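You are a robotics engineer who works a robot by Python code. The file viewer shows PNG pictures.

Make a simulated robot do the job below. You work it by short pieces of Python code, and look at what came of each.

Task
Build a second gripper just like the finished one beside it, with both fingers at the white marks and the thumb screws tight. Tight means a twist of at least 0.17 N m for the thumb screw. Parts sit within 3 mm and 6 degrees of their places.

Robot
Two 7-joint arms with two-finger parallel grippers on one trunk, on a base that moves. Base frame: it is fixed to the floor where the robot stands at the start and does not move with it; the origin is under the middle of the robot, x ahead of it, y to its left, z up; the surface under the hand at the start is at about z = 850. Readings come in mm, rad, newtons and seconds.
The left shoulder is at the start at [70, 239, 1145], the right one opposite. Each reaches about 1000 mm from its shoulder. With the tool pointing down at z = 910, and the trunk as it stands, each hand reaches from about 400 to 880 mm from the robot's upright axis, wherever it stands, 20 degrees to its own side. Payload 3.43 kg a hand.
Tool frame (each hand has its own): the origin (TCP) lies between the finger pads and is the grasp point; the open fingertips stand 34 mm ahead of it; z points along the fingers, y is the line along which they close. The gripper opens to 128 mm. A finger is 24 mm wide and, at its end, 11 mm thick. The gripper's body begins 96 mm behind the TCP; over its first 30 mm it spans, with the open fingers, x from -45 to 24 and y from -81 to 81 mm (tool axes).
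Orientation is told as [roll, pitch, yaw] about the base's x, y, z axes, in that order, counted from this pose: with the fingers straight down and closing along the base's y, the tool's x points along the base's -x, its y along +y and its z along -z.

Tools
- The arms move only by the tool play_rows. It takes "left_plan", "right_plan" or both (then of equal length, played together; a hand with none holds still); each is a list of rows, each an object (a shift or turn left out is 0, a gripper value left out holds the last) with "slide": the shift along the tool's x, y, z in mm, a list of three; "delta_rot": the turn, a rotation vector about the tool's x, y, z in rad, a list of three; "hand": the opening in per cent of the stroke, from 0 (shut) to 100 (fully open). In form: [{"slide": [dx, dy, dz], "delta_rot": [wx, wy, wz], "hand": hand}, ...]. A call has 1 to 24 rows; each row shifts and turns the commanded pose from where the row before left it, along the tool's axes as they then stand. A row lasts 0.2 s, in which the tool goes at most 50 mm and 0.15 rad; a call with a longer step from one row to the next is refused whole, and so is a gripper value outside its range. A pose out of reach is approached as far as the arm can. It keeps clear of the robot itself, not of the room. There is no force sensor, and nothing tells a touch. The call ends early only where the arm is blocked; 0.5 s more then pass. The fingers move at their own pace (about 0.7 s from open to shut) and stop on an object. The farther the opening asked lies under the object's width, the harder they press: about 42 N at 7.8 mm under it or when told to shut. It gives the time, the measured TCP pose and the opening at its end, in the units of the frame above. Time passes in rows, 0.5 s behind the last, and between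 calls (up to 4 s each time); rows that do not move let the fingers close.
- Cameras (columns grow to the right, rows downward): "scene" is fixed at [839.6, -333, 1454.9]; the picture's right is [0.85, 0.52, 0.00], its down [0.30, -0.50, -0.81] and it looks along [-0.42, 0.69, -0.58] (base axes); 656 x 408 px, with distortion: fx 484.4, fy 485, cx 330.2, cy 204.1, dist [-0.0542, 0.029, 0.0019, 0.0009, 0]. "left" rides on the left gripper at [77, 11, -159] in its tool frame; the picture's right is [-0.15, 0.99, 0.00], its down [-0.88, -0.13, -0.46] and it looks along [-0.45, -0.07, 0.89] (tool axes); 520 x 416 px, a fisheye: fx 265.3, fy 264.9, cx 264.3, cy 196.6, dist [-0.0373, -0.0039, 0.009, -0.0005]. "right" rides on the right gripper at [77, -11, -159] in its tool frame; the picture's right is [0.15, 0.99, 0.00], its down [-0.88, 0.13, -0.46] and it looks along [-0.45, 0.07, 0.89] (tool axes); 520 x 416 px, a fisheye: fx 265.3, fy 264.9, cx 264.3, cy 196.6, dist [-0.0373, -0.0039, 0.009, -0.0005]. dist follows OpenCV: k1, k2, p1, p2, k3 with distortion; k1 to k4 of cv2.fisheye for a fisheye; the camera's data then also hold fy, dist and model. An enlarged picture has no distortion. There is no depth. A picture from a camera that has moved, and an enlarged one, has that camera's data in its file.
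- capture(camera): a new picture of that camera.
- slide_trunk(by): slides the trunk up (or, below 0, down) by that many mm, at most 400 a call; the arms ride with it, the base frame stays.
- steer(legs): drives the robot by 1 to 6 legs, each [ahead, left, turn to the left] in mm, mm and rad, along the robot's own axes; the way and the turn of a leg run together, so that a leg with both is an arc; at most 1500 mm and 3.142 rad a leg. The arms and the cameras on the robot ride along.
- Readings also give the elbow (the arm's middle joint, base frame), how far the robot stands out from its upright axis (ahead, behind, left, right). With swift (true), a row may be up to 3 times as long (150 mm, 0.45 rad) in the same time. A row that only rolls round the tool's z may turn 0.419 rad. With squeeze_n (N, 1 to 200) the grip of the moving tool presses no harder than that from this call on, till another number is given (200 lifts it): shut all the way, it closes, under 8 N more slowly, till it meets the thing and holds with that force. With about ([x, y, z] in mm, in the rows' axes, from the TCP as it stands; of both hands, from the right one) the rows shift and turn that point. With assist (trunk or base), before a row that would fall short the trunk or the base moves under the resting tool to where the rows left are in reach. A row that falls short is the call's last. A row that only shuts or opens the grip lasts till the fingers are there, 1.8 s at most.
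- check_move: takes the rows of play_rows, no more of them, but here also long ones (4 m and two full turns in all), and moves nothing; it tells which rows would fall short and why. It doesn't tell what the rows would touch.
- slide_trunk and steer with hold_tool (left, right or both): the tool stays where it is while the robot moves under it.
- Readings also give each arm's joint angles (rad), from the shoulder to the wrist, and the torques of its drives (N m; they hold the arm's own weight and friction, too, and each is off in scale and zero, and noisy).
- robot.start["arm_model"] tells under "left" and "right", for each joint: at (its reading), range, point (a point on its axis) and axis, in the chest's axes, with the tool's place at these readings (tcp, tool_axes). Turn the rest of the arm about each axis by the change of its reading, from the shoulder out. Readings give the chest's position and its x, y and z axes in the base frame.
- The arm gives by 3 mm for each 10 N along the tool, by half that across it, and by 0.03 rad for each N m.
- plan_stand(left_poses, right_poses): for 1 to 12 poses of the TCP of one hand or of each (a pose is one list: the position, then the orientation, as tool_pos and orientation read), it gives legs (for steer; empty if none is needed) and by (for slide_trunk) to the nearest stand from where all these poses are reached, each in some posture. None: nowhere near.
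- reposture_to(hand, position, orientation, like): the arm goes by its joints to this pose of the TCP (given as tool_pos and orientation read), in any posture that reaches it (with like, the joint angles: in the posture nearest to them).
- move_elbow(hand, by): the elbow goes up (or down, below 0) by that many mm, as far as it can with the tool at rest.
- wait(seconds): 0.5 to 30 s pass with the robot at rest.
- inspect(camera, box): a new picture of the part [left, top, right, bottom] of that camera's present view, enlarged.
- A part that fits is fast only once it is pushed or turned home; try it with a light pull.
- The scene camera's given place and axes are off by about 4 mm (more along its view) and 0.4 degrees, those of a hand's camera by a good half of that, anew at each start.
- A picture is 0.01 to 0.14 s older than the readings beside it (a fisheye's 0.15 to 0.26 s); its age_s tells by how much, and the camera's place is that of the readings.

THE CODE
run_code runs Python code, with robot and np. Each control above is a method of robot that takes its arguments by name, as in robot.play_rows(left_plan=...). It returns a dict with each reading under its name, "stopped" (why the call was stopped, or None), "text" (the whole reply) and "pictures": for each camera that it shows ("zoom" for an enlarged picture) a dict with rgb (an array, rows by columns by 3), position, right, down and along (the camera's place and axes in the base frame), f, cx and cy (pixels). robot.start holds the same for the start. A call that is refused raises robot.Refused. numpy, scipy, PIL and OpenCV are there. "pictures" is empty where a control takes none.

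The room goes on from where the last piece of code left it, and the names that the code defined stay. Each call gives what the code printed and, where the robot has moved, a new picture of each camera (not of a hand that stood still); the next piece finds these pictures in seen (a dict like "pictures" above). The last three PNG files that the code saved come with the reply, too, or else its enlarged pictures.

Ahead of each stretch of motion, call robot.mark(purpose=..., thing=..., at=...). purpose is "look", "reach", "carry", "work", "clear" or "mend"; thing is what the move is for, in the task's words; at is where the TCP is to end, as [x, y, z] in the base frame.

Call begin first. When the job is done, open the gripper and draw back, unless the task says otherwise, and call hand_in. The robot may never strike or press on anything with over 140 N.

Request:
begin()

```text
The code runs in /workdir/runs/start0.
clock: 0.0
left_tool_pos: [397.9, 479.0, 1131.4]
left_orientation: [-0.003, -0.001, 0.001]
left_grip_width: 127.7
left_joint angles: [2.307, 1.393, -1.717, 2.049, 1.974, -2.014, 0.74]
left_joint torques: [9.56, -12.48, 9.11, -2.51, 0.16, -0.04, 0.2]
left_elbow: [153.8, 656.1, 1213.6]
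right_tool_pos: [596.7, 89.6, 1223.4]
right_orientation: [-0.003, 0.002, 0.0]
right_grip_width: 128.1
right_joint angles: [1.948, -0.045, -1.237, 1.08, 1.778, -2.011, 1.237]
right_joint torques: [27.87, 5.47, 4.93, -2.14, -0.04, 0.17, -0.09]
right_elbow: [465.3, -188.0, 1311.5]
trunk travel left (down, up): [-625.0, 315.0]
robot x, y, heading: [-1.2, 0.0, 0.002]
stands out: [648.0, 299.0, 733.0, 300.0]
chest position: [3.9, 1.5, 1144.9]
chest axes: [[1.0, 0.0, -0.0035], [0.0, 1.0, -0.0023], [0.0035, 0.0023, 1.0]]
at 0 s; pictures: scene, right, left
```

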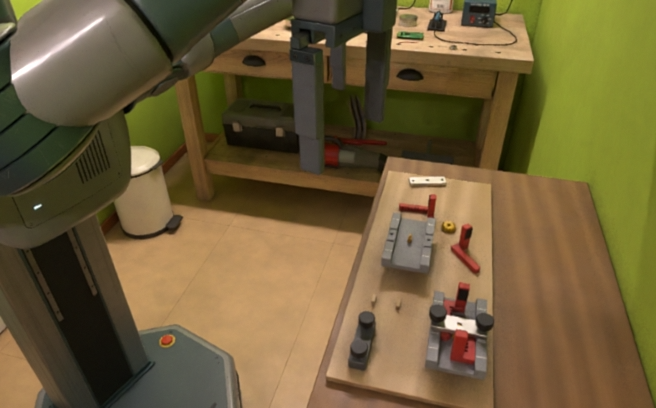

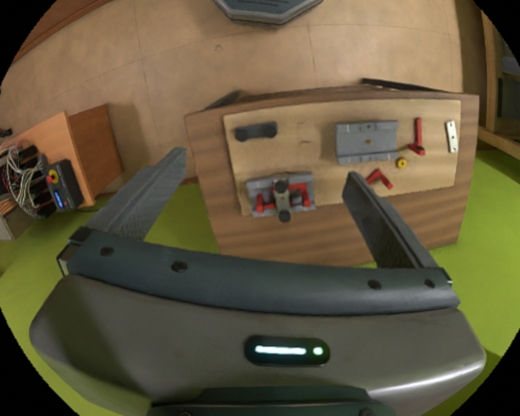

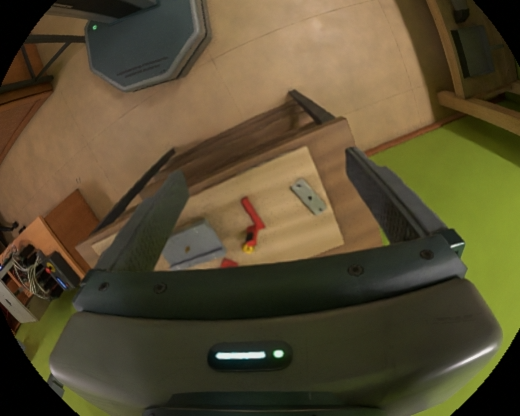

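```python
import json
print(robot.start.keys())
print(robot.start['text'])
for k,p in robot.start['pictures'].items():
    print(k,{a:(np.round(b,4).tolist() if not isinstance(b,str) else b) for a,b in p.items() if a!='rgb'})
print(json.dumps(robot.start['arm_model'],default=lambda x:np.array(x).tolist()))
from PIL import Image
r=robot.inspect(camera='scene',box=[400,270,510,390])
print(r['text']); z=r['pictures']['zoom']; print(z['rgb'].shape,{a:b for a,b in z.items() if a!='rgb'})
Image.fromarray(z['rgb']).save('a.png')
r=robot.inspect(camera='scene',box=[370,165,500,285])
Image.fromarray(r['pictures']['zoom']['rgb']).save('b.png')
r=robot.inspect(camera='scene',box=[330,280,430,385])
Image.fromarray(r['pictures']['zoom']['rgb']).save('c.png')
```

```text
dict_keys(['stopped', 'text', 'clock', 'left_tool_pos', 'left_orientation', 'left_grip_width', 'left_joint angles', 'left_joint torques', 'left_elbow', 'right_tool_pos', 'right_orientation', 'right_grip_width', 'right_joint angles', 'right_joint torques', 'right_elbow', 'trunk travel left (down, up)', 'robot x, y, heading', 'stands out', 'chest position', 'chest axes', 'pictures', 'arm_model'])
clock: 0.0
left_tool_pos: [397.9, 479.0, 1131.4]
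left_orientation: [-0.003, -0.001, 0.001]
left_grip_width: 127.7
left_joint angles: [2.307, 1.393, -1.717, 2.049, 1.974, -2.014, 0.74]
left_joint torques: [9.56, -12.48, 9.11, -2.51, 0.16, -0.04, 0.2]
left_elbow: [153.8, 656.1, 1213.6]
right_tool_pos: [596.7, 89.6, 1223.4]
right_orientation: [-0.003, 0.002, 0.0]
right_grip_width: 128.1
right_joint angles: [1.948, -0.045, -1.237, 1.08, 1.778, -2.011, 1.237]
right_joint torques: [27.87, 5.47, 4.93, -2.14, -0.04, 0.17, -0.09]
right_elbow: [465.3, -188.0, 1311.5]
trunk travel left (down, up): [-625.0, 315.0]
robot x, y, heading: [-1.2, 0.0, 0.002]
stands out: [648.0, 299.0, 733.0, 300.0]
chest position: [3.9, 1.5, 1144.9]
chest axes: [[1.0, 0.0, -0.0035], [0.0, 1.0, -0.0023], [0.0035, 0.0023, 1.0]]
scene {'position': [839.6, -333.0, 1454.9], 'right': [0.8531, 0.5217, 0.0], 'down': [0.3041, -0.4972, -0.8126], 'along': [-0.4239, 0.6933, -0.5828], 'f': 484.4, 'cx': 330.2, 'cy': 204.1, 'fy': 485.0, 'dist': [-0.0542, 0.029, 0.0019, 0.0009, 0.0], 'model': 'radial', 'age_s': 0.106}
right {'position': [519.9, 76.3, 1381.5], 'right': [-0.1463, 0.9892, -0.0005], 'down': [0.8806, 0.1305, 0.4556], 'along': [0.4507, 0.0663, -0.8901], 'f': 265.3, 'cx': 264.3, 'cy': 196.6, 'fy': 264.9, 'dist': [-0.0373, -0.0039, 0.009, -0.0005], 'model': 'fisheye', 'age_s': 0.236}
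left {'position': [321.7, 490.0, 1289.8], 'right': [0.1455, 0.9893, -0.002], 'down': [0.8813, -0.1287, 0.4547], 'along': [0.4496, -0.0679, -0.8906], 'f': 265.3, 'cx': 264.3, 'cy': 196.6, 'fy': 264.9, 'dist': [-0.0373, -0.0039, 0.009, -0.0005], 'model': 'fisheye', 'age_s': 0.199}
{"left": {"at": [2.30663, 1.39242, -1.71705, 2.04989, 1.97432, -2.01341, 0.73932], "range": [[-1.15192, 2.96706], [-0.40143, 2.56563], [-2.56563, 2.56563], [0.03491, 2.51327], [-2.86234, 2.86234], [-2.00713, 2.00713], [-3.00197, 3.00197]], "point": [[66.0, 160.6, 1.0], [66.0, 236.8, 1.1], [82.8, 363.2, 16.8], [148.8, 652.5, 71.3], [236.6, 612.6, 129.3], [388.8, 472.8, 227.8], [389.2, 473.0, 172.8]], "axis": [[0.0, -1.0, -0.0023], [-0.6738, -0.0017, 0.7389], [-0.1311, -0.9838, -0.1219], [0.5606, 0.0278, -0.8276], [-0.6651, 0.6104, -0.4301], [-0.6738, -0.7389, -0.0068], [-0.006, -0.0037, 1.0]], "slides": [false, false, false, false, false, false, false], "tcp": [390.2, 473.7, -8.2], "tool_axes": [[-1.0, -0.0001, -0.006], [-0.0001, 1.0, 0.0037], [0.006, 0.0037, -1.0]]}, "right": {"at": [1.94709, -0.04625, -1.23691, 1.08053, 1.77814, -2.01062, 1.23709], "range": [[-1.15192, 2.96706], [-0.40143, 2.56563], [-2.56563, 2.56563], [0.03491, 2.51327], [-2.86234, 2.86234], [-2.00713, 2.00713], [-3.00197, 3.00197]], "point": [[66.0, -166.0, 0.2], [66.0, -242.1, 0.0], [185.2, -236.3, 47.6], [458.1, -191.9, 168.2], [519.0, -113.2, 220.8], [586.2, 82.2, 319.4], [586.6, 82.4, 264.4]], "axis": [[0.0, -1.0, -0.0023], [0.3708, 0.0022, -0.9287], [0.9277, 0.0453, 0.3705], [-0.3363, -0.3294, 0.8823], [0.2938, 0.8534, 0.4306], [0.9448, -0.3276, 0.0046], [0.006, 0.0035, -1.0]], "slides": [false, false, false, false, false, false, false], "tcp": [587.7, 83.0, 83.4], "tool_axes": [[-1.0, 0.0, -0.006], [-0.0001, 1.0, 0.0035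], [0.006, 0.0035, -1.0]]}}
3.38 times; it has an f, cx and cy of its own
(412, 656, 3) {'position': array([ 839.6, -333. , 1454.9]), 'right': array([0.8531, 0.5217, 0.    ]), 'down': array([ 0.3041, -0.4972, -0.8126]), 'along': array([-0.4239,  0.6933, -0.5828]), 'f': 1639.0, 'cx': -97.8, 'cy': -222.9, 'age_s': 0.106}
at 0 s; pictures: a.png, b.png, c.png
```

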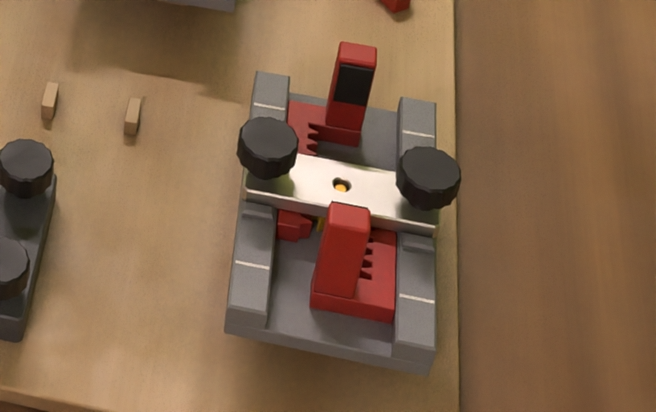

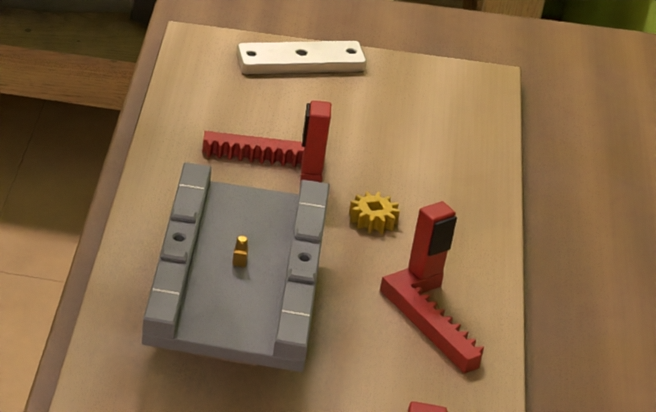

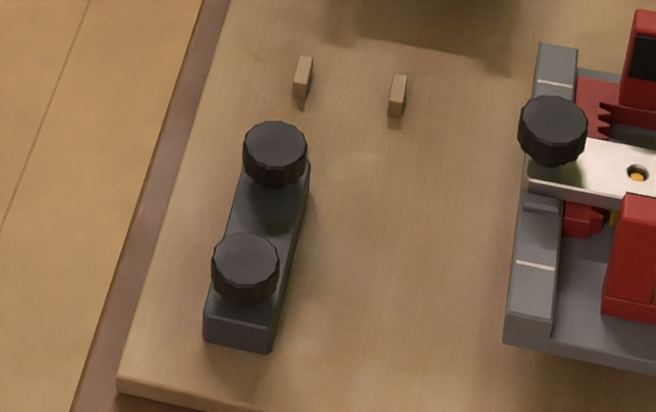

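```python
import cv2, pickle
Z={}
def zoom(cam,box,name,save=True):
    r=robot.inspect(camera=cam,box=box); z=r['pictures']['zoom']; Z[name]=z
    if save: Image.fromarray(z['rgb']).save(name+'.png')
    print(name,r['text'].split('\n')[0],z['rgb'].shape,{a:(np.round(b,3).tolist() if not isinstance(b,str) else b) for a,b in z.items() if a!='rgb'})
    return z
zoom('right',[235,160,325,232],'r_fin')
zoom('right',[325,105,435,193],'r_hous')
zoom('right',[220,100,320,180],'r_scr')
```

```text
r_fin 5.65 times; it has an f, cx and cy of its own (520, 520, 3) {'position': [519.9, 76.3, 1381.5], 'right': [-0.146, 0.989, -0.0], 'down': [0.881, 0.13, 0.456], 'along': [0.451, 0.066, -0.89], 'f': 1498.7, 'cx': 167.3, 'cy': 263.6, 'age_s': 0.236}
r_hous 3.38 times; it has an f, cx and cy of its own (520, 520, 3) {'position': [519.9, 76.3, 1381.5], 'right': [-0.146, 0.989, -0.0], 'down': [0.881, 0.13, 0.456], 'along': [0.451, 0.066, -0.89], 'f': 896.3, 'cx': -209.2, 'cy': 461.8, 'age_s': 0.236}
r_scr 4.87 times; it has an f, cx and cy of its own (520, 520, 3) {'position': [519.9, 76.3, 1381.5], 'right': [-0.146, 0.989, -0.0], 'down': [0.881, 0.13, 0.456], 'along': [0.451, 0.066, -0.89], 'f': 1291.6, 'cx': 229.1, 'cy': 552.8, 'age_s': 0.236}
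at 0 s; pictures: r_fin.png, r_hous.png, r_scr.png
```

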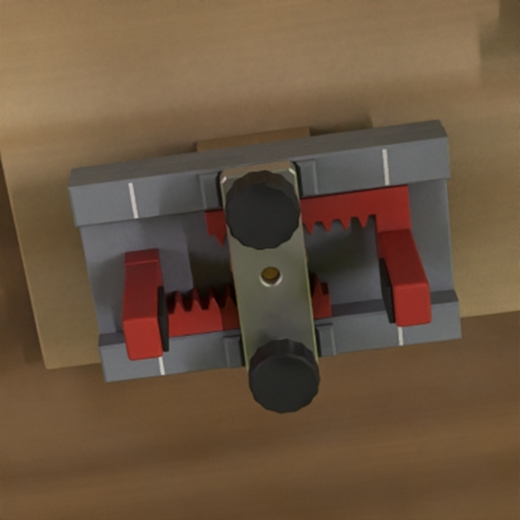

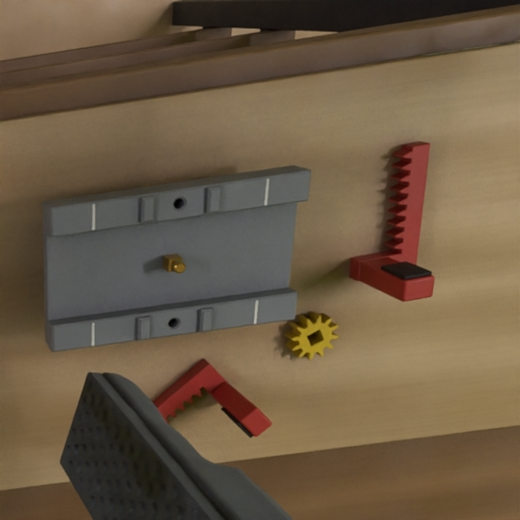

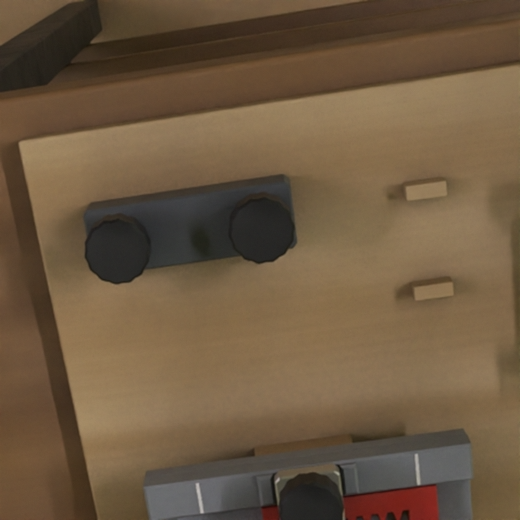

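```python
zoom('scene',[375,205,445,280],'s_hous')
zoom('scene',[420,280,500,348],'s_fin1')
zoom('scene',[420,315,500,383],'s_fin2')
```

```text
s_hous 5.48 times; it has an f, cx and cy of its own (412, 656, 3) {'position': [839.6, -333.0, 1454.9], 'right': [0.853, 0.522, 0.0], 'down': [0.304, -0.497, -0.813], 'along': [-0.424, 0.693, -0.583], 'f': 2653.2, 'cx': -110.1, 'cy': -4.7, 'age_s': 0.106}
s_fin1 5.98 times; it has an f, cx and cy of its own (412, 656, 3) {'position': [839.6, -333.0, 1454.9], 'right': [0.853, 0.522, 0.0], 'down': [0.304, -0.497, -0.813], 'along': [-0.424, 0.693, -0.583], 'f': 2895.3, 'cx': -452.5, 'cy': -453.8, 'age_s': 0.106}
s_fin2 5.95 times; it has an f, cx and cy of its own (412, 656, 3) {'position': [839.6, -333.0, 1454.9], 'right': [0.853, 0.522, 0.0], 'down': [0.304, -0.497, -0.813], 'along': [-0.424, 0.693, -0.583], 'f': 2881.3, 'cx': -449.7, 'cy': -660.8, 'age_s': 0.106}
at 0 s; pictures: s_hous.png, s_fin1.png, s_fin2.png
```

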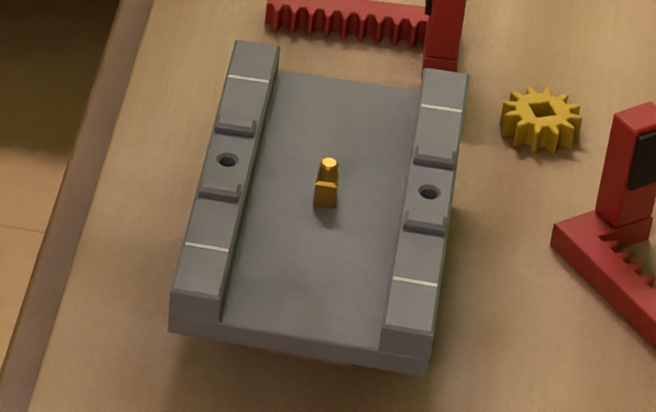

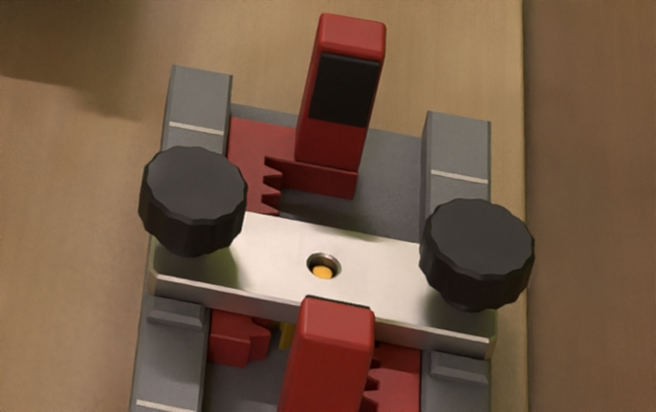

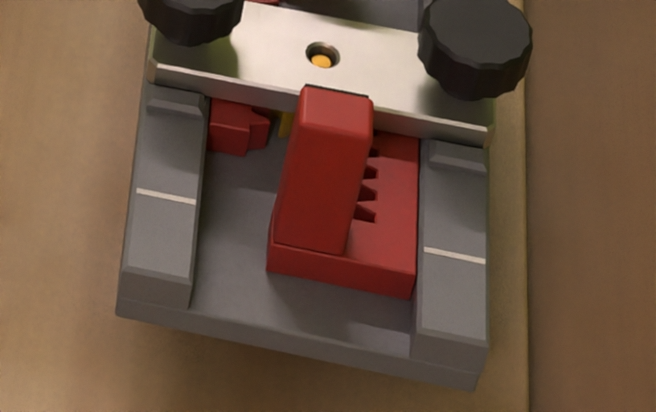

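```python
zoom('scene',[430,212,495,280],'s_rackB')
zoom('scene',[390,168,460,235],'s_rackA')
zoom('left',[160,170,340,290],'l_all')
```

```text
s_rackB 6.02 times; it has an f, cx and cy of its own (412, 656, 3) {'position': [839.6, -333.0, 1454.9], 'right': [0.853, 0.522, 0.0], 'down': [0.304, -0.497, -0.813], 'along': [-0.424, 0.693, -0.583], 'f': 2916.5, 'cx': -471.8, 'cy': -47.0, 'age_s': 0.106}
s_rackA 6.13 times; it has an f, cx and cy of its own (412, 656, 3) {'position': [839.6, -333.0, 1454.9], 'right': [0.853, 0.522, 0.0], 'down': [0.304, -0.497, -0.813], 'along': [-0.424, 0.693, -0.583], 'f': 2967.5, 'cx': -254.4, 'cy': 222.1, 'age_s': 0.106}
l_all 2.61 times; it has an f, cx and cy of its own (520, 520, 3) {'position': [321.7, 490.0, 1289.8], 'right': [0.146, 0.989, -0.002], 'down': [0.881, -0.129, 0.455], 'along': [0.45, -0.068, -0.891], 'f': 693.7, 'cx': 305.1, 'cy': 160.2, 'age_s': 0.199}
at 0 s; pictures: s_rackB.png, s_rackA.png, l_all.png
```

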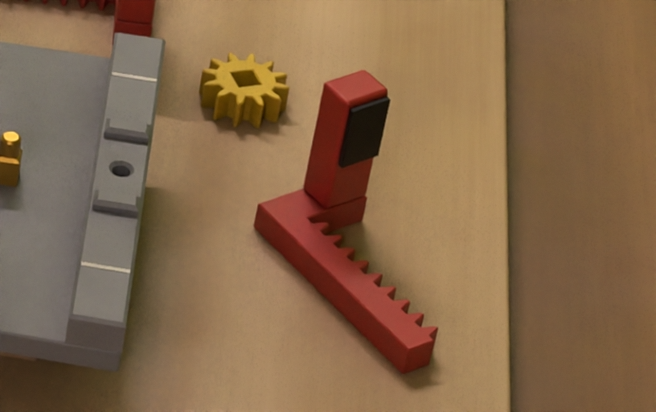

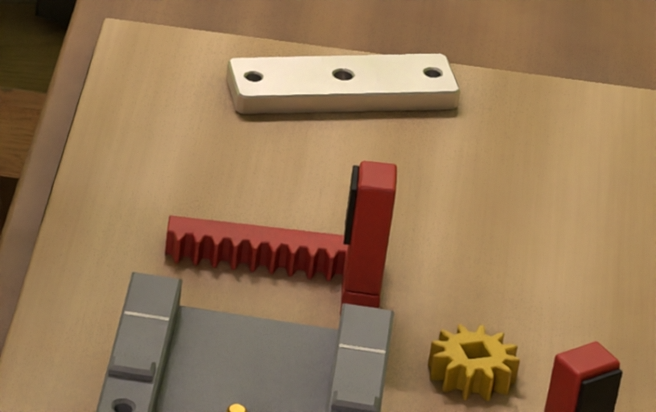

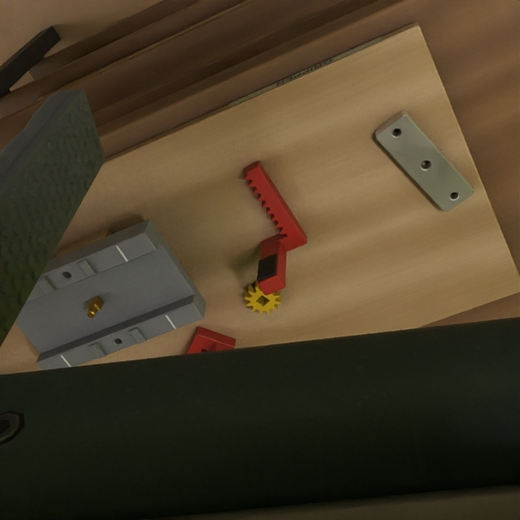

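```python
def ray(p,uv):
    u,v=uv
    f=p['f']; fy=p.get('fy',f)
    x=(u-p['cx'])/f; y=(v-p['cy'])/fy
    m=p.get('model')
    if m=='fisheye':
        K=np.array([[f,0,p['cx']],[0,fy,p['cy']],[0,0,1.]])
        x,y=cv2.fisheye.undistortPoints(np.array([[[u,v]]],float),K,np.array(p['dist'],float))[0,0]
    elif m=='radial':
        K=np.array([[f,0,p['cx']],[0,fy,p['cy']],[0,0,1.]])
        x,y=cv2.undistortPoints(np.array([[[u,v]]],float),K,np.array(p['dist'],float))[0,0]
    d=x*np.array(p['right'])+y*np.array(p['down'])+np.array(p['along'])
    return np.array(p['position'],float),d/np.linalg.norm(d)
def proj(p,P):
    P=np.atleast_2d(np.array(P,float))-np.array(p['position'])
    Rm=np.array([p['right'],p['down'],p['along']],float)
    c=P@np.linalg.inv(Rm)
    f=p['f']; fy=p.get('fy',f); m=p.get('model')
    K=np.array([[f,0,p['cx']],[0,fy,p['cy']],[0,0,1.]])
    if m=='fisheye':
        return cv2.fisheye.projectPoints(c[None],np.zeros(3),np.zeros(3),K,np.array(p['dist'],float))[0][0]
    if m=='radial':
        return cv2.projectPoints(c,np.zeros(3),np.zeros(3),K,np.array(p['dist'],float))[0][:,0]
    return np.c_[f*c[:,0]/c[:,2]+p['cx'],fy*c[:,1]/c[:,2]+p['cy']]
def onz(p,uv,z):
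    o,d=ray(p,uv); return o+d*(z-o[2])/d[2]
def tri(*obs):
    A=np.zeros((3,3)); b=np.zeros(3); rs=[]
    for n,uv in obs:
        o,d=ray(Z[n] if isinstance(n,str) else n,uv); M=np.eye(3)-np.outer(d,d); A+=M; b+=M@o; rs.append((o,M))
    P=np.linalg.solve(A,b)
    return np.round(P,1),[round(float(np.linalg.norm(M@(P-o))),1) for o,M in rs]
print('hole near',tri(('s_hous',(227,160)),('r_hous',(179,203)),('l_all',(67,275))))
print('hole far',tri(('s_hous',(429,191)),('r_hous',(173,323)),('l_all',(118,341))))
print('shaft top',tri(('s_hous',(329,163)),('r_hous',(181,268)),('l_all',(91,314))))
print('pinion',tri(('s_rackB',(245,78)),('r_hous',(316,338)),('l_all',(262,300))))
print('cover c',tri(('s_rackA',(343,74)),('l_all',(426,164))))
print('cover n',tri(('s_rackA',(253,76)),('l_all',(397,132))))
print('cover f',tri(('s_rackA',(432,72)),('l_all',(454,195))))
print('fin knob near',tri(('s_fin1',(193,182)),('r_fin',(263,211))))
print('fin knob far',tri(('s_fin1',(478,238)),('r_fin',(284,378))))
print('fin hole',tri(('s_fin1',(323,265)),('r_fin',(270,275))))
zoom('scene',[340,300,410,368],'s_scr')
zoom('right',[395,110,465,180],'r_rackA')
zoom('right',[335,115,405,185],'r_hous2')
```

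```text
hole near (array([581.4, 290. , 908.4]), [5.1, 1.9, 4.0])
hole far (array([643.6, 308.6, 908.4]), [5.4, 1.9, 4.6])
shaft top (array([612.6, 299.5, 913.8]), [5.0, 1.4, 4.4])
pinion (array([648.5, 411.1, 875.1]), [5.4, 1.3, 5.2])
cover c (array([550.9, 541.6, 874.6]), [5.2, 5.2])
cover n (array([523.9, 524. , 874.8]), [4.9, 4.9])
cover f (array([578. , 559.1, 874.6]), [5.2, 5.2])
fin knob near (array([724. , 139.7, 937.5]), [3.4, 3.4])
fin knob far (array([786.2, 158.2, 937. ]), [3.3, 3.3])
fin hole (array([755.9, 148.7, 919.1]), [3.0, 3.0])
s_scr 6.00 times; it has an f, cx and cy of its own (412, 656, 3) {'position': [839.6, -333.0, 1454.9], 'right': [0.853, 0.522, 0.0], 'down': [0.304, -0.497, -0.813], 'along': [-0.424, 0.693, -0.583], 'f': 2905.9, 'cx': 58.0, 'cy': -575.1, 'age_s': 0.106}
r_rackA 3.98 times; it has an f, cx and cy of its own (520, 520, 3) {'position': [519.9, 76.3, 1381.5], 'right': [-0.146, 0.989, -0.0], 'down': [0.881, 0.13, 0.456], 'along': [0.451, 0.066, -0.89], 'f': 1056.6, 'cx': -574.7, 'cy': 532.9, 'age_s': 0.236}
r_hous2 5.66 times; it has an f, cx and cy of its own (520, 520, 3) {'position': [519.9, 76.3, 1381.5], 'right': [-0.146, 0.989, -0.0], 'down': [0.881, 0.13, 0.456], 'along': [0.451, 0.066, -0.89], 'f': 1500.9, 'cx': -411.7, 'cy': 563.8, 'age_s': 0.236}
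at 0 s; pictures: s_scr.png, r_rackA.png, r_hous2.png
```

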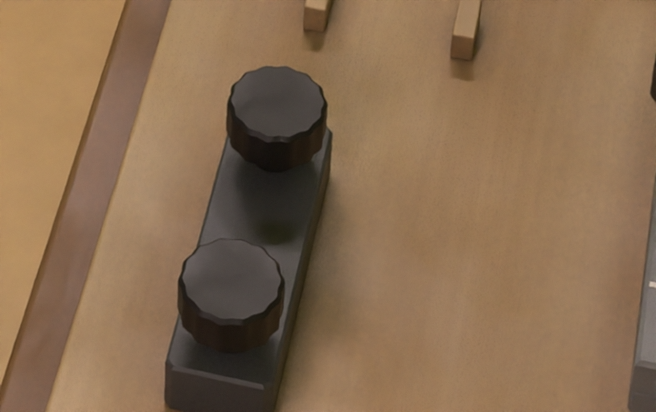

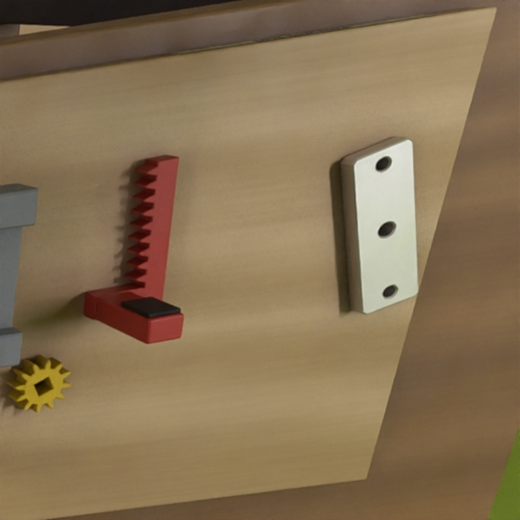

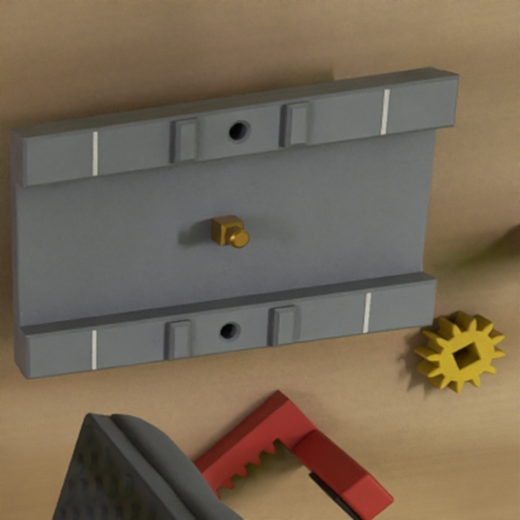

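```python
from PIL import ImageDraw
def crop(name,box,out,scale=None,pts=None,grid=20,gamma=1.0):
    p=Z[name] if isinstance(name,str) else name
    im=p['rgb']
    if gamma!=1.0: im=(255*(im/255.)**gamma).astype(np.uint8)
    l,t,r,b=box
    if scale is None: scale=int(1000/max(r-l,b-t))
    I=Image.fromarray(im).crop((l,t,r,b)).resize(((r-l)*scale,(b-t)*scale),Image.BICUBIC)
    d=ImageDraw.Draw(I)
    if grid:
        for x in range((l//grid+1)*grid,r,grid):
            X=(x-l+.5)*scale; d.line([X,0,X,8],fill=(0,255,255)); d.text((X+2,8),str(x),fill=(0,255,255))
            for y in range((t//grid+1)*grid,b,grid):
                Y=(y-t+.5)*scale; d.point([X,Y],fill=(0,255,255))
        for y in range((t//grid+1)*grid,b,grid):
            Y=(y-t+.5)*scale; d.line([0,Y,8,Y],fill=(0,255,255)); d.text((10,Y-5),str(y),fill=(0,255,255))
    if pts is not None:
        for u,v in pts:
            X=(u-l+.5)*scale;Y=(v-t+.5)*scale; d.line([X-4,Y,X+4,Y],fill=(0,255,0)); d.line([X,Y-4,X,Y+4],fill=(0,255,0))
    I.save(out)
def local(P,c,ang):
    ca,sa=np.cos(ang),np.sin(ang); d=np.array(P)-c
    return np.round([ca*d[0]+sa*d[1],-sa*d[0]+ca*d[1],P[2]],1)
a=onz(Z['s_hous'],(227,160),908); b=onz(Z['s_hous'],(429,191),908); c=(a+b)/2; ang=np.arctan2(*(b-a)[1::-1]); print(c,np.degrees(ang),np.linalg.norm(b-a))
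for uv in [(235,41),(280,46),(221,297),(171,289),(424,68),(468,74),(434,335),(385,327),(228,76),(269,81),(185,243),(229,249),(421,106),(461,111),(393,279),(437,285)]:
    print(uv,local(onz(Z['s_hous'],uv,908),c,ang))
a=onz(Z['r_hous2'],(238,130),908); b=onz(Z['r_hous2'],(229,331),908); c=(a+b)/2; ang=np.arctan2(*(b-a)[1::-1]); print(c,np.degrees(ang),np.linalg.norm(b-a))
for uv in [(95,132),(95,176),(386,89),(384,135),(94,330),(94,370),(368,292),(366,333),(458,73),(455,126),(24,137),(27,185),(30,378),(27,333),(436,280),(434,325)]:
    print(uv,local(onz(Z['r_hous2'],uv,908),c,ang))
crop('s_hous',(150,20,490,390),'a.png',scale=3)
crop('r_hous2',(180,180,300,290),'b.png')
crop('r_fin',(60,110,480,420),'c.png',scale=3,gamma=0.7)
```

```text
[614.44987304 306.13718633 908.        ] 17.487701855213547 65.08132855698526
(235, 41) [-39.   65.3 908. ]
(280, 46) [-23.6  66.1 908. ]
(221, 297) [-25.  -66.2 908. ]
(171, 289) [-40.4 -66.3 908. ]
(424, 68) [ 25.6  65.5 908. ]
(468, 74) [ 40.4  65.7 908. ]
(434, 335) [ 39.4 -67.6 908. ]
(385, 327) [ 24.8 -67.6 908. ]
(228, 76) [-38.6  44.9 908. ]
(269, 81) [-24.7  45.5 908. ]
(185, 243) [-39.5 -44.  908. ]
(229, 249) [-25.7 -43.5 908. ]
(421, 106) [ 26.4  44.  908. ]
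(461, 111) [ 39.5  44.5 908. ]
(393, 279) [ 25.2 -45.2 908. ]
(437, 285) [ 38.6 -44.8 908. ]
[612.67604736 297.49328857 908.        ] 17.028252709458393 65.3106791654212
(95, 132) [-38.7 -43.6 908. ]
(95, 176) [-25.  -43.6 908. ]
(386, 89) [-38.4  44.1 908. ]
(384, 135) [-24.4  44.7 908. ]
(94, 330) [ 25.7 -43.8 908. ]
(94, 370) [ 39.7 -43.8 908. ]
(368, 292) [ 26.  44. 908.]
(366, 333) [ 40.1  44.5 908. ]
(458, 73) [-39.9  65.2 908. ]
(455, 126) [-23.9  66.1 908. ]
(24, 137) [-40.4 -65.3 908. ]
(27, 185) [-25.4 -64.7 908. ]
(30, 378) [ 39.3 -64.9 908. ]
(27, 333) [ 23.4 -65.6 908. ]
(436, 280) [ 25.2  65.4 908. ]
(434, 325) [ 40.6  66.3 908. ]
at 0 s; pictures: a.png, b.png, c.png
```

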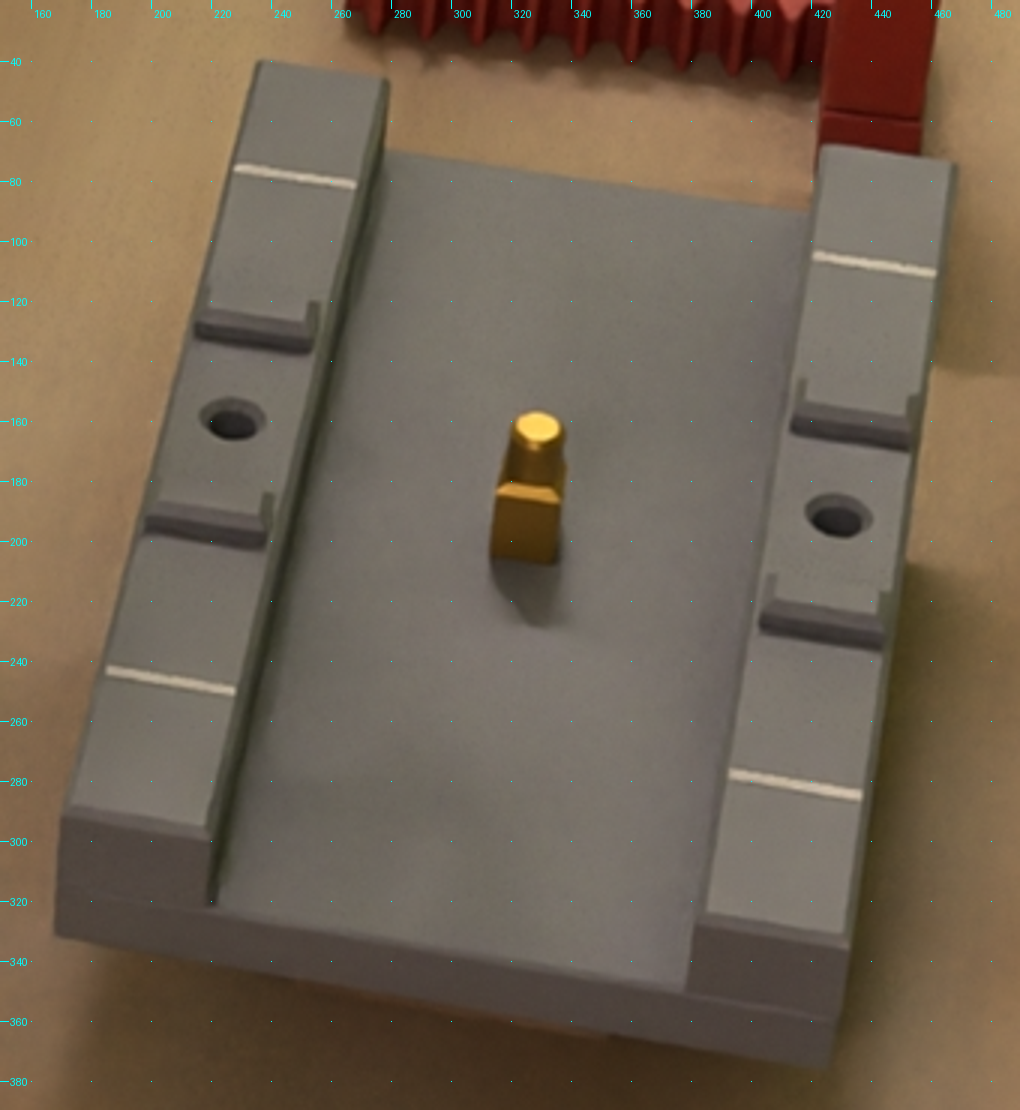

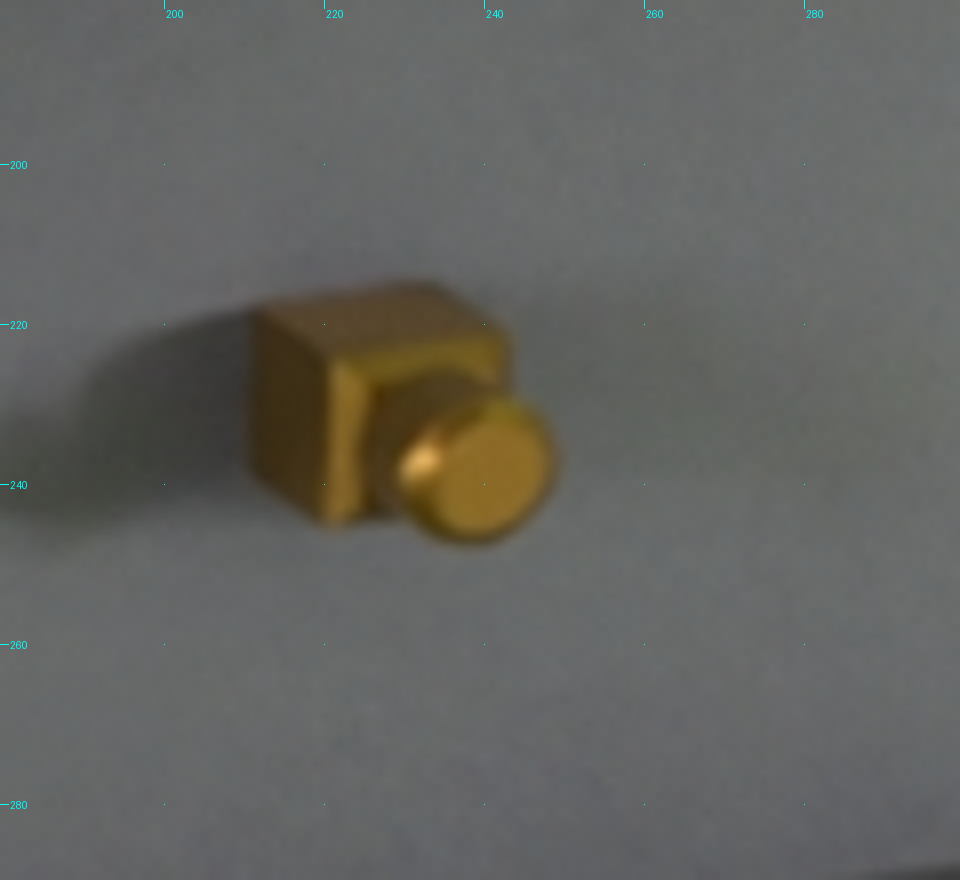

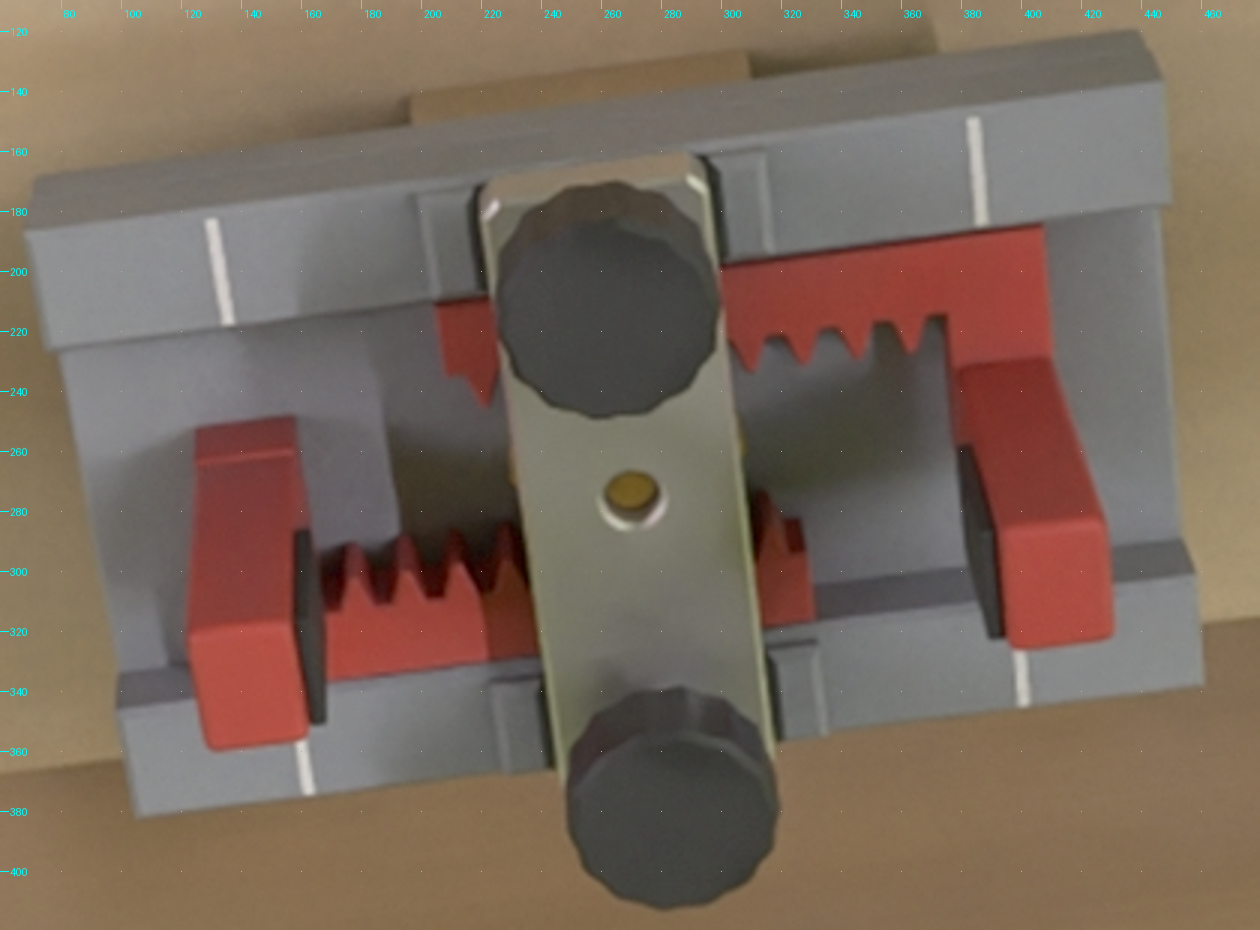

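```python
crop('s_rackB',(180,30,310,140),'a.png',grid=10)
crop('r_hous2',(400,290,520,410),'b.png',grid=10)
zoom('left',[225,190,285,260],'l_rackA',save=False)
crop('l_rackA',(0,0,520,520),'c.png',scale=2)
```

```text
l_rackA 7.20 times; it has an f, cx and cy of its own (520, 520, 3) {'position': [321.7, 490.0, 1289.8], 'right': [0.146, 0.989, -0.002], 'down': [0.881, -0.129, 0.455], 'along': [0.45, -0.068, -0.891], 'f': 1911.0, 'cx': 329.4, 'cy': 48.1, 'age_s': 0.199}
at 0 s; pictures: a.png, b.png, c.png
```

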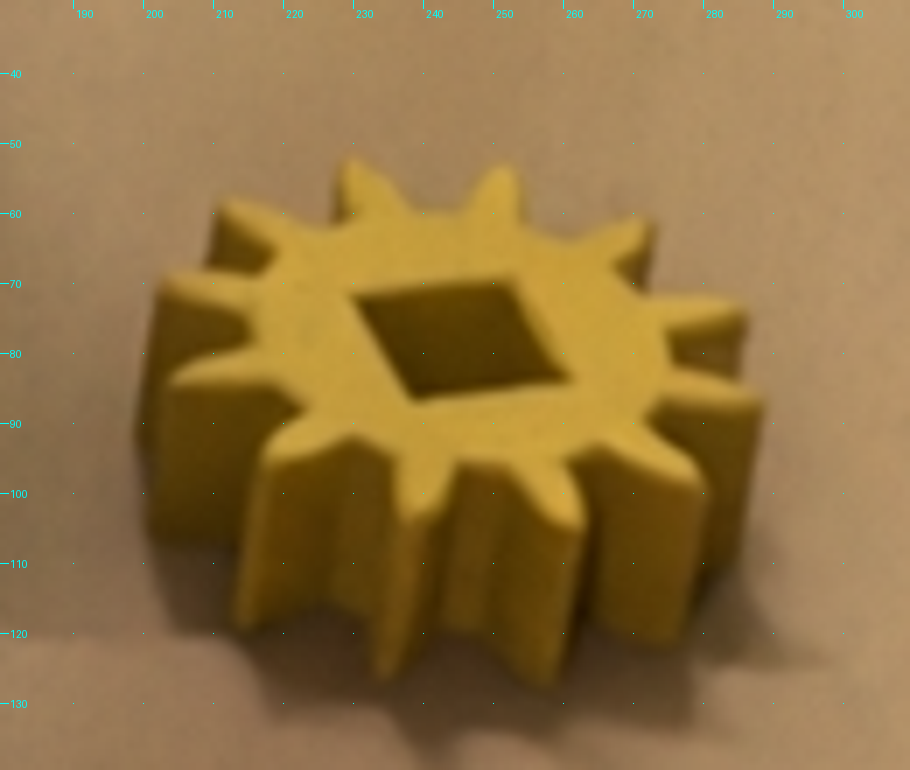

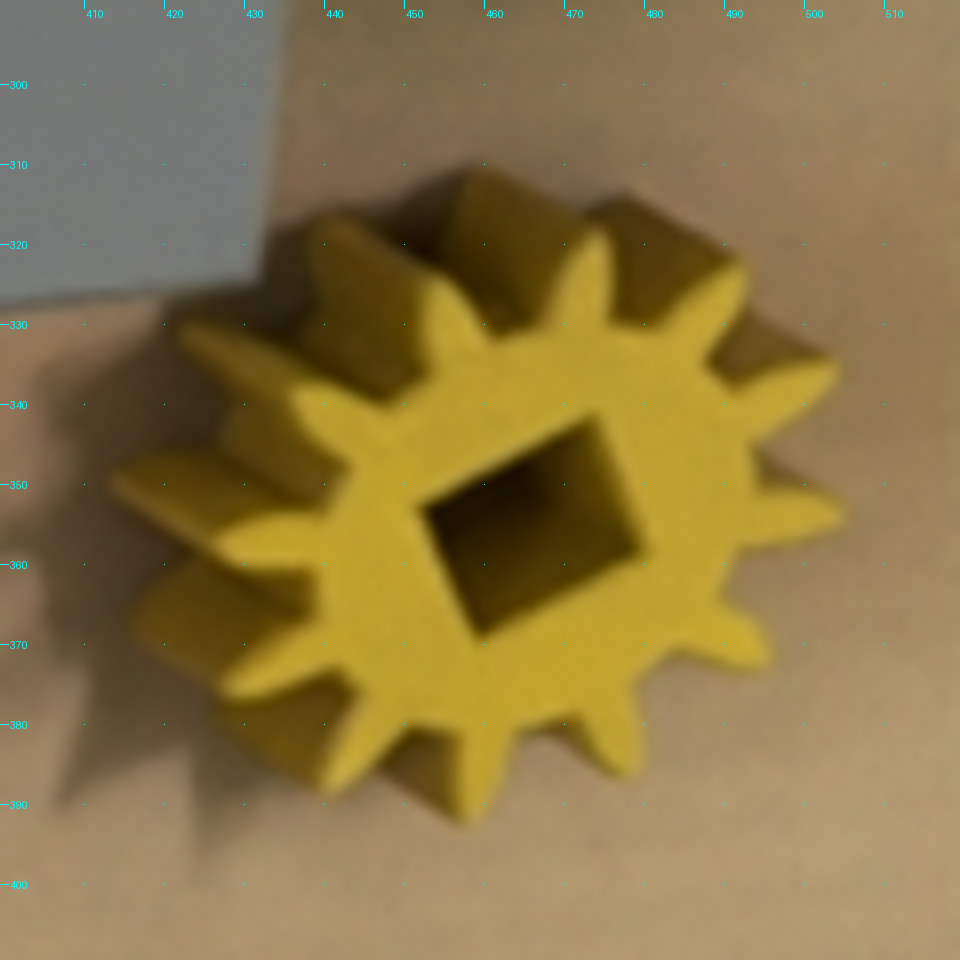

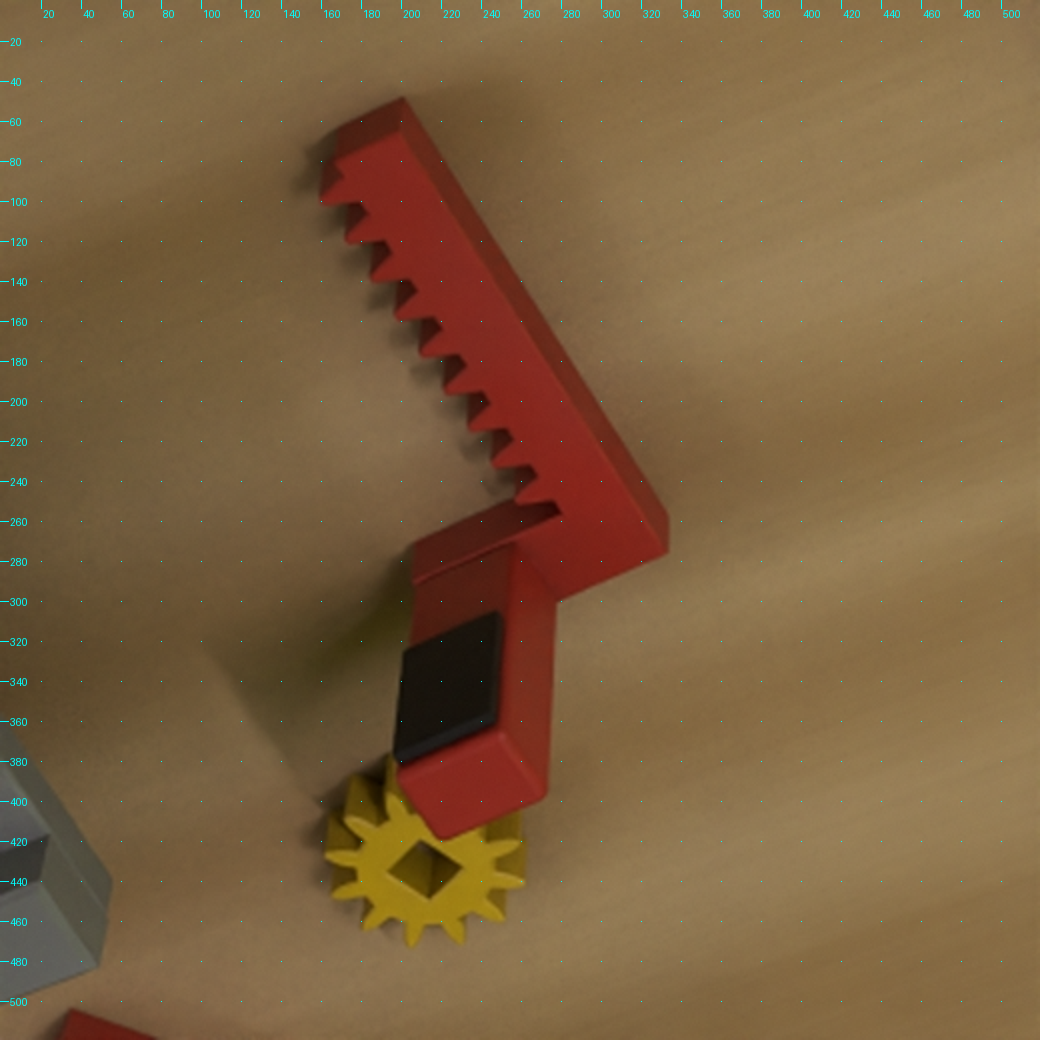

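```python
from scipy.spatial.transform import Rotation as Rot
from scipy.optimize import least_squares
# observations: point -> list of (picture name, uv)
OBS={
'hn':[('s_hous',(226.8,159.0)),('r_hous2',(238.5,130)),('l_all',(67,275))],
'hf':[('s_hous',(429,190.8)),('r_hous2',(229.5,331)),('l_all',(118,341))],
'st':[('s_hous',(329,161.8)),('r_hous2',(239.8,238.2)),('l_all',(91,314))],
'm1':[('s_hous',(248,78.3)),('r_hous2',(385,112))],
'm2':[('s_hous',(206.5,246.3)),('r_hous2',(95,154))],
'm3':[('s_hous',(441,107.7)),('r_hous2',(367,312.5))],
'm4':[('s_hous',(415,281)),('r_hous2',(94,350))],
'p1':[('s_rackB',(229.3,71.6)),('r_hous2',(474,341.2)),('l_rackA',(209.5,419.5))],
'p2':[('s_rackB',(253,69)),('r_hous2',(480,358.3)),('l_rackA',(231,433))],
'p3':[('s_rackB',(261.3,84.2)),('r_hous2',(459.3,369.3)),('l_rackA',(214,449))],
'p4':[('s_rackB',(238.5,87)),('r_hous2',(451.5,353)),('l_rackA',(192,435))],
'cc':[('s_rackA',(343,74)),('l_all',(426,164)),('r_rackA',(387,229.5))],
'cn':[('s_rackA',(253,76)),('l_all',(397,132)),('r_rackA',(383,163.5))],
'cf':[('s_rackA',(432,72)),('l_all',(454,195)),('r_rackA',(390.5,291))],
'fh':[('s_fin1',(323.5,265.5)),('r_fin',(270.5,275.5))],
'fm1':[('s_fin1',(196,127.5)),('r_fin',(385.5,166.5))],
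'fm2':[('s_fin2',(166,195.5)),('r_fin',(132.7,200.3))],
'kn':[('s_fin1',(193,182)),('r_fin',(262,215.5))],
'kf':[('s_fin1',(478,238)),('r_fin',(284,381))],
's1':[('s_scr',(277,102)),('r_scr',(261,231))],
's2':[('s_scr',(231,278)),('r_scr',(117,252))],
}
def camof(n): return {'s':'scene','l':'left','r':'right'}[n[0]]
def corr(p,x):
    # x: shift (3) and turn (3) in the camera's own axes
    Rm=np.array([p['right'],p['down'],p['along']],float).T
    U,_,Vt=np.linalg.svd(Rm); Rm=U@Vt
    q=dict(p); q['position']=np.array(p['position'],float)+Rm@x[:3]
    R2=Rm@Rot.from_rotvec(x[3:6]).as_matrix()
    q['right'],q['down'],q['along']=R2.T
    return q
CAL={'scene':np.zeros(6),'left':np.zeros(6),'right':np.zeros(6)}
def C(n): return corr(Z[n],CAL[camof(n)])
def ba0():
    names=list(OBS); P0=np.array([tri(*OBS[k])[0] for k in names])
    def res(x):
        cal={'scene':x[:6],'left':x[6:12],'right':x[12:18]}; P=x[18:].reshape(-1,3); r=[]
        cams={n:corr(Z[n],cal[camof(n)]) for k in names for n,_ in OBS[k]}
        for k,Pk in zip(names,P):
            for n,uv in OBS[k]: r+=list((proj(cams[n],Pk)[0]-uv)/0.7)
        r+=list(x[:3]/[4,4,6])+list(x[3:6]/0.007)+list(x[6:9]/2.3)+list(x[9:12]/0.004)+list(x[12:15]/2.3)+list(x[15:18]/0.004)
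        return np.array(r)
    s=least_squares(res,np.r_[np.zeros(18),P0.ravel()],x_scale=np.r_[([1]*3+[.002]*3)*3,np.ones(P0.size)])
    x=s.x; print(np.round(x[:18].reshape(3,6),4)); print('rms',np.sqrt(np.mean(s.fun**2)),np.abs(s.fun).max())
    CAL.update(scene=x[:6],left=x[6:12],right=x[12:18])
    return dict(zip(names,x[18:].reshape(-1,3)))
PT=ba0()
hc=(PT['hn']+PT['hf'])/2; ha=np.arctan2(*(PT['hf']-PT['hn'])[1::-1]); print(hc,np.degrees(ha))
for k,v in PT.items(): print(k,np.round(v,1),local(v,hc,ha))
```

```text
[[-4.3225e+00 -1.7670e-01  1.5870e-01 -6.3000e-03 -1.0000e-03  2.4000e-03]
 [ 6.1570e-01  6.1960e-01 -9.0580e-01 -2.5000e-03  2.2000e-03 -1.2000e-03]
 [-4.0700e-02  4.0060e-01  1.4645e+00  2.8000e-03  4.0000e-04 -9.0000e-04]]
rms 0.3482049377229412 1.0806150167768285
[612.35044661 298.0108402  905.78621403] 16.938966991440935
hn [581.2 288.5 905.7] [-32.5   0.  905.7]
hf [643.5 307.5 905.9] [ 32.5   0.  905.9]
st [612.5 297.9 911.3] [ 1.000e-01 -2.000e-01  9.113e+02]
m1 [569.1 330.9 906. ] [-31.8  44.1 906. ]
m2 [594.6 246.5 906. ] [-32.  -44.1 906. ]
m3 [630.7 349.6 906. ] [ 32.6  44.  906. ]
m4 [656.2 265.2 906.1] [ 32.4 -44.2 906.1]
p1 [643.2 410.6 871.9] [ 62.3  98.7 871.9]
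p2 [649.  415.6 871.7] [ 69.4 101.8 871.7]
p3 [654.  410.  871.4] [ 72.5  95.  871.4]
p4 [648.4 404.8 871.4] [ 65.6  91.7 871.4]
cc [551.3 540.9 869.2] [ 12.3 250.1 869.2]
cn [524.1 523.  869. ] [-18.9 240.9 869. ]
cf [578.2 558.6 869.3] [ 43.3 259.3 869.3]
fh [754.7 147.5 914. ] [  92.3 -185.4  914. ]
fm1 [711.2 180.3 906.3] [  60.3 -141.4  906.3]
fm2 [736.6  96.1 906.4] [  60.  -229.3  906.4]
kn [723.2 137.7 934. ] [  59.3 -185.6  934. ]
kf [785.2 156.7 933.1] [ 124.2 -185.6  933.1]
s1 [629.2 104.3 897.1] [ -40.3 -190.2  897.1]
s2 [644.9  52.1 897.1] [ -40.6 -244.7  897.1]
at 0 s; pictures: none, as the robot has not moved
```

```python
def T(*obs): return tri(*[(C(n),uv) for n,uv in obs])
def L(P): return local(np.array(P,float),hc,ha)
# pinion teeth
tips=[(474,318.5),(492.7,322.5),(504.3,335),(505.3,353.8),(495.5,372),(478.5,386.5),(458,392.5),(440,388.5),(427.5,376),(426.5,358.5),(436,338.5),(453.5,324)]
pc=np.mean([PT['p%d'%i] for i in (1,2,3,4)],0)
W=np.array([onz(C('r_hous2'),t,pc[2]) for t in tips]); c2=W.mean(0); print(pc,c2)
print(np.round(np.linalg.norm(W-c2,axis=1),1), np.round(np.degrees(np.arctan2(W[:,1]-c2[1],W[:,0]-c2[0])),1))
S=np.array([PT['p%d'%i] for i in (1,2,3,4)]); print('square corners',np.degrees(np.arctan2(S[:,1]-pc[1],S[:,0]-pc[0])),np.linalg.norm(S-pc,axis=1)*2**.5)
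print('pinion bottom',T(('s_rackB',(214,119.5)),('r_hous2',(413.5,349.5))),'top',T(('s_rackB',(217.5,95)),('r_hous2',(426.5,358.5))))
# rack A
print('A tail back top',T(('l_rackA',(200,65)),('s_rackA',(169,215.5)),('r_rackA',(179,157))))
print('A head back top',T(('l_rackA',(334,275)),('s_rackA',(169,215.5)))[0]*0, L(onz(C('l_rackA'),(334,275),872)))
for uv in [(200,65),(166,80),(334,275),(280,256),(206,291),(159,100),(171,120),(184,140),(196,158),(208,177),(221,196),(233,214),(245,233),(257,251)]:
    print(uv,L(onz(C('l_rackA'),uv,873)))
crop('s_rackA',(150,140,420,330),'a.png',grid=10)
crop('s_rackB',(240,50,460,390),'b.png',grid=10,scale=3)
crop('r_rackA',(70,140,200,360),'c.png',grid=10,scale=5)
```

```text
[648.6531173  410.26263838 871.59865875] [648.74213876 410.25072587 871.59865875]
[13.7 13.7 13.8 13.8 13.6 13.8 13.9 13.7 14.  13.8 13.8 13.9] [-168.2  161.7  132.2  101.5   71.9   41.7   11.9  -17.6  -48.6  -77.2
 -109.  -139. ]
square corners [176.77712254  86.02332396  -2.52272409 -92.68048821] [7.7418535  7.61951352 7.56119478 7.71531273]
pinion bottom (array([648. , 390. , 869.7]), [2.3, 2.3]) top (array([647.9, 389.5, 880. ]), [2.2, 2.2])
A tail back top (array([535.3, 427. , 871. ]), [0.1, 0.2, 0.2])
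A head back top [0. 0. 0.] [ 34.  149.7 872. ]
(200, 65) [-36.9 146.4 873. ]
(166, 80) [-36.7 136.8 873. ]
(334, 275) [ 33.4 149.9 873. ]
(280, 256) [ 22.1 139.7 873. ]
(206, 291) [ 23.6 117.3 873. ]
(159, 100) [-32.5 132.6 873. ]
(171, 120) [-26.1 132.7 873. ]
(184, 140) [-19.6 133.  873. ]
(196, 158) [-13.6 133.4 873. ]
(208, 177) [ -7.3 133.6 873. ]
(221, 196) [-8.00e-01  1.34e+02  8.73e+02]
(233, 214) [  5.3 134.4 873. ]
(245, 233) [ 11.8 134.6 873. ]
(257, 251) [ 18.1 135.  873. ]
at 0 s; pictures: a.png, b.png, c.png
```

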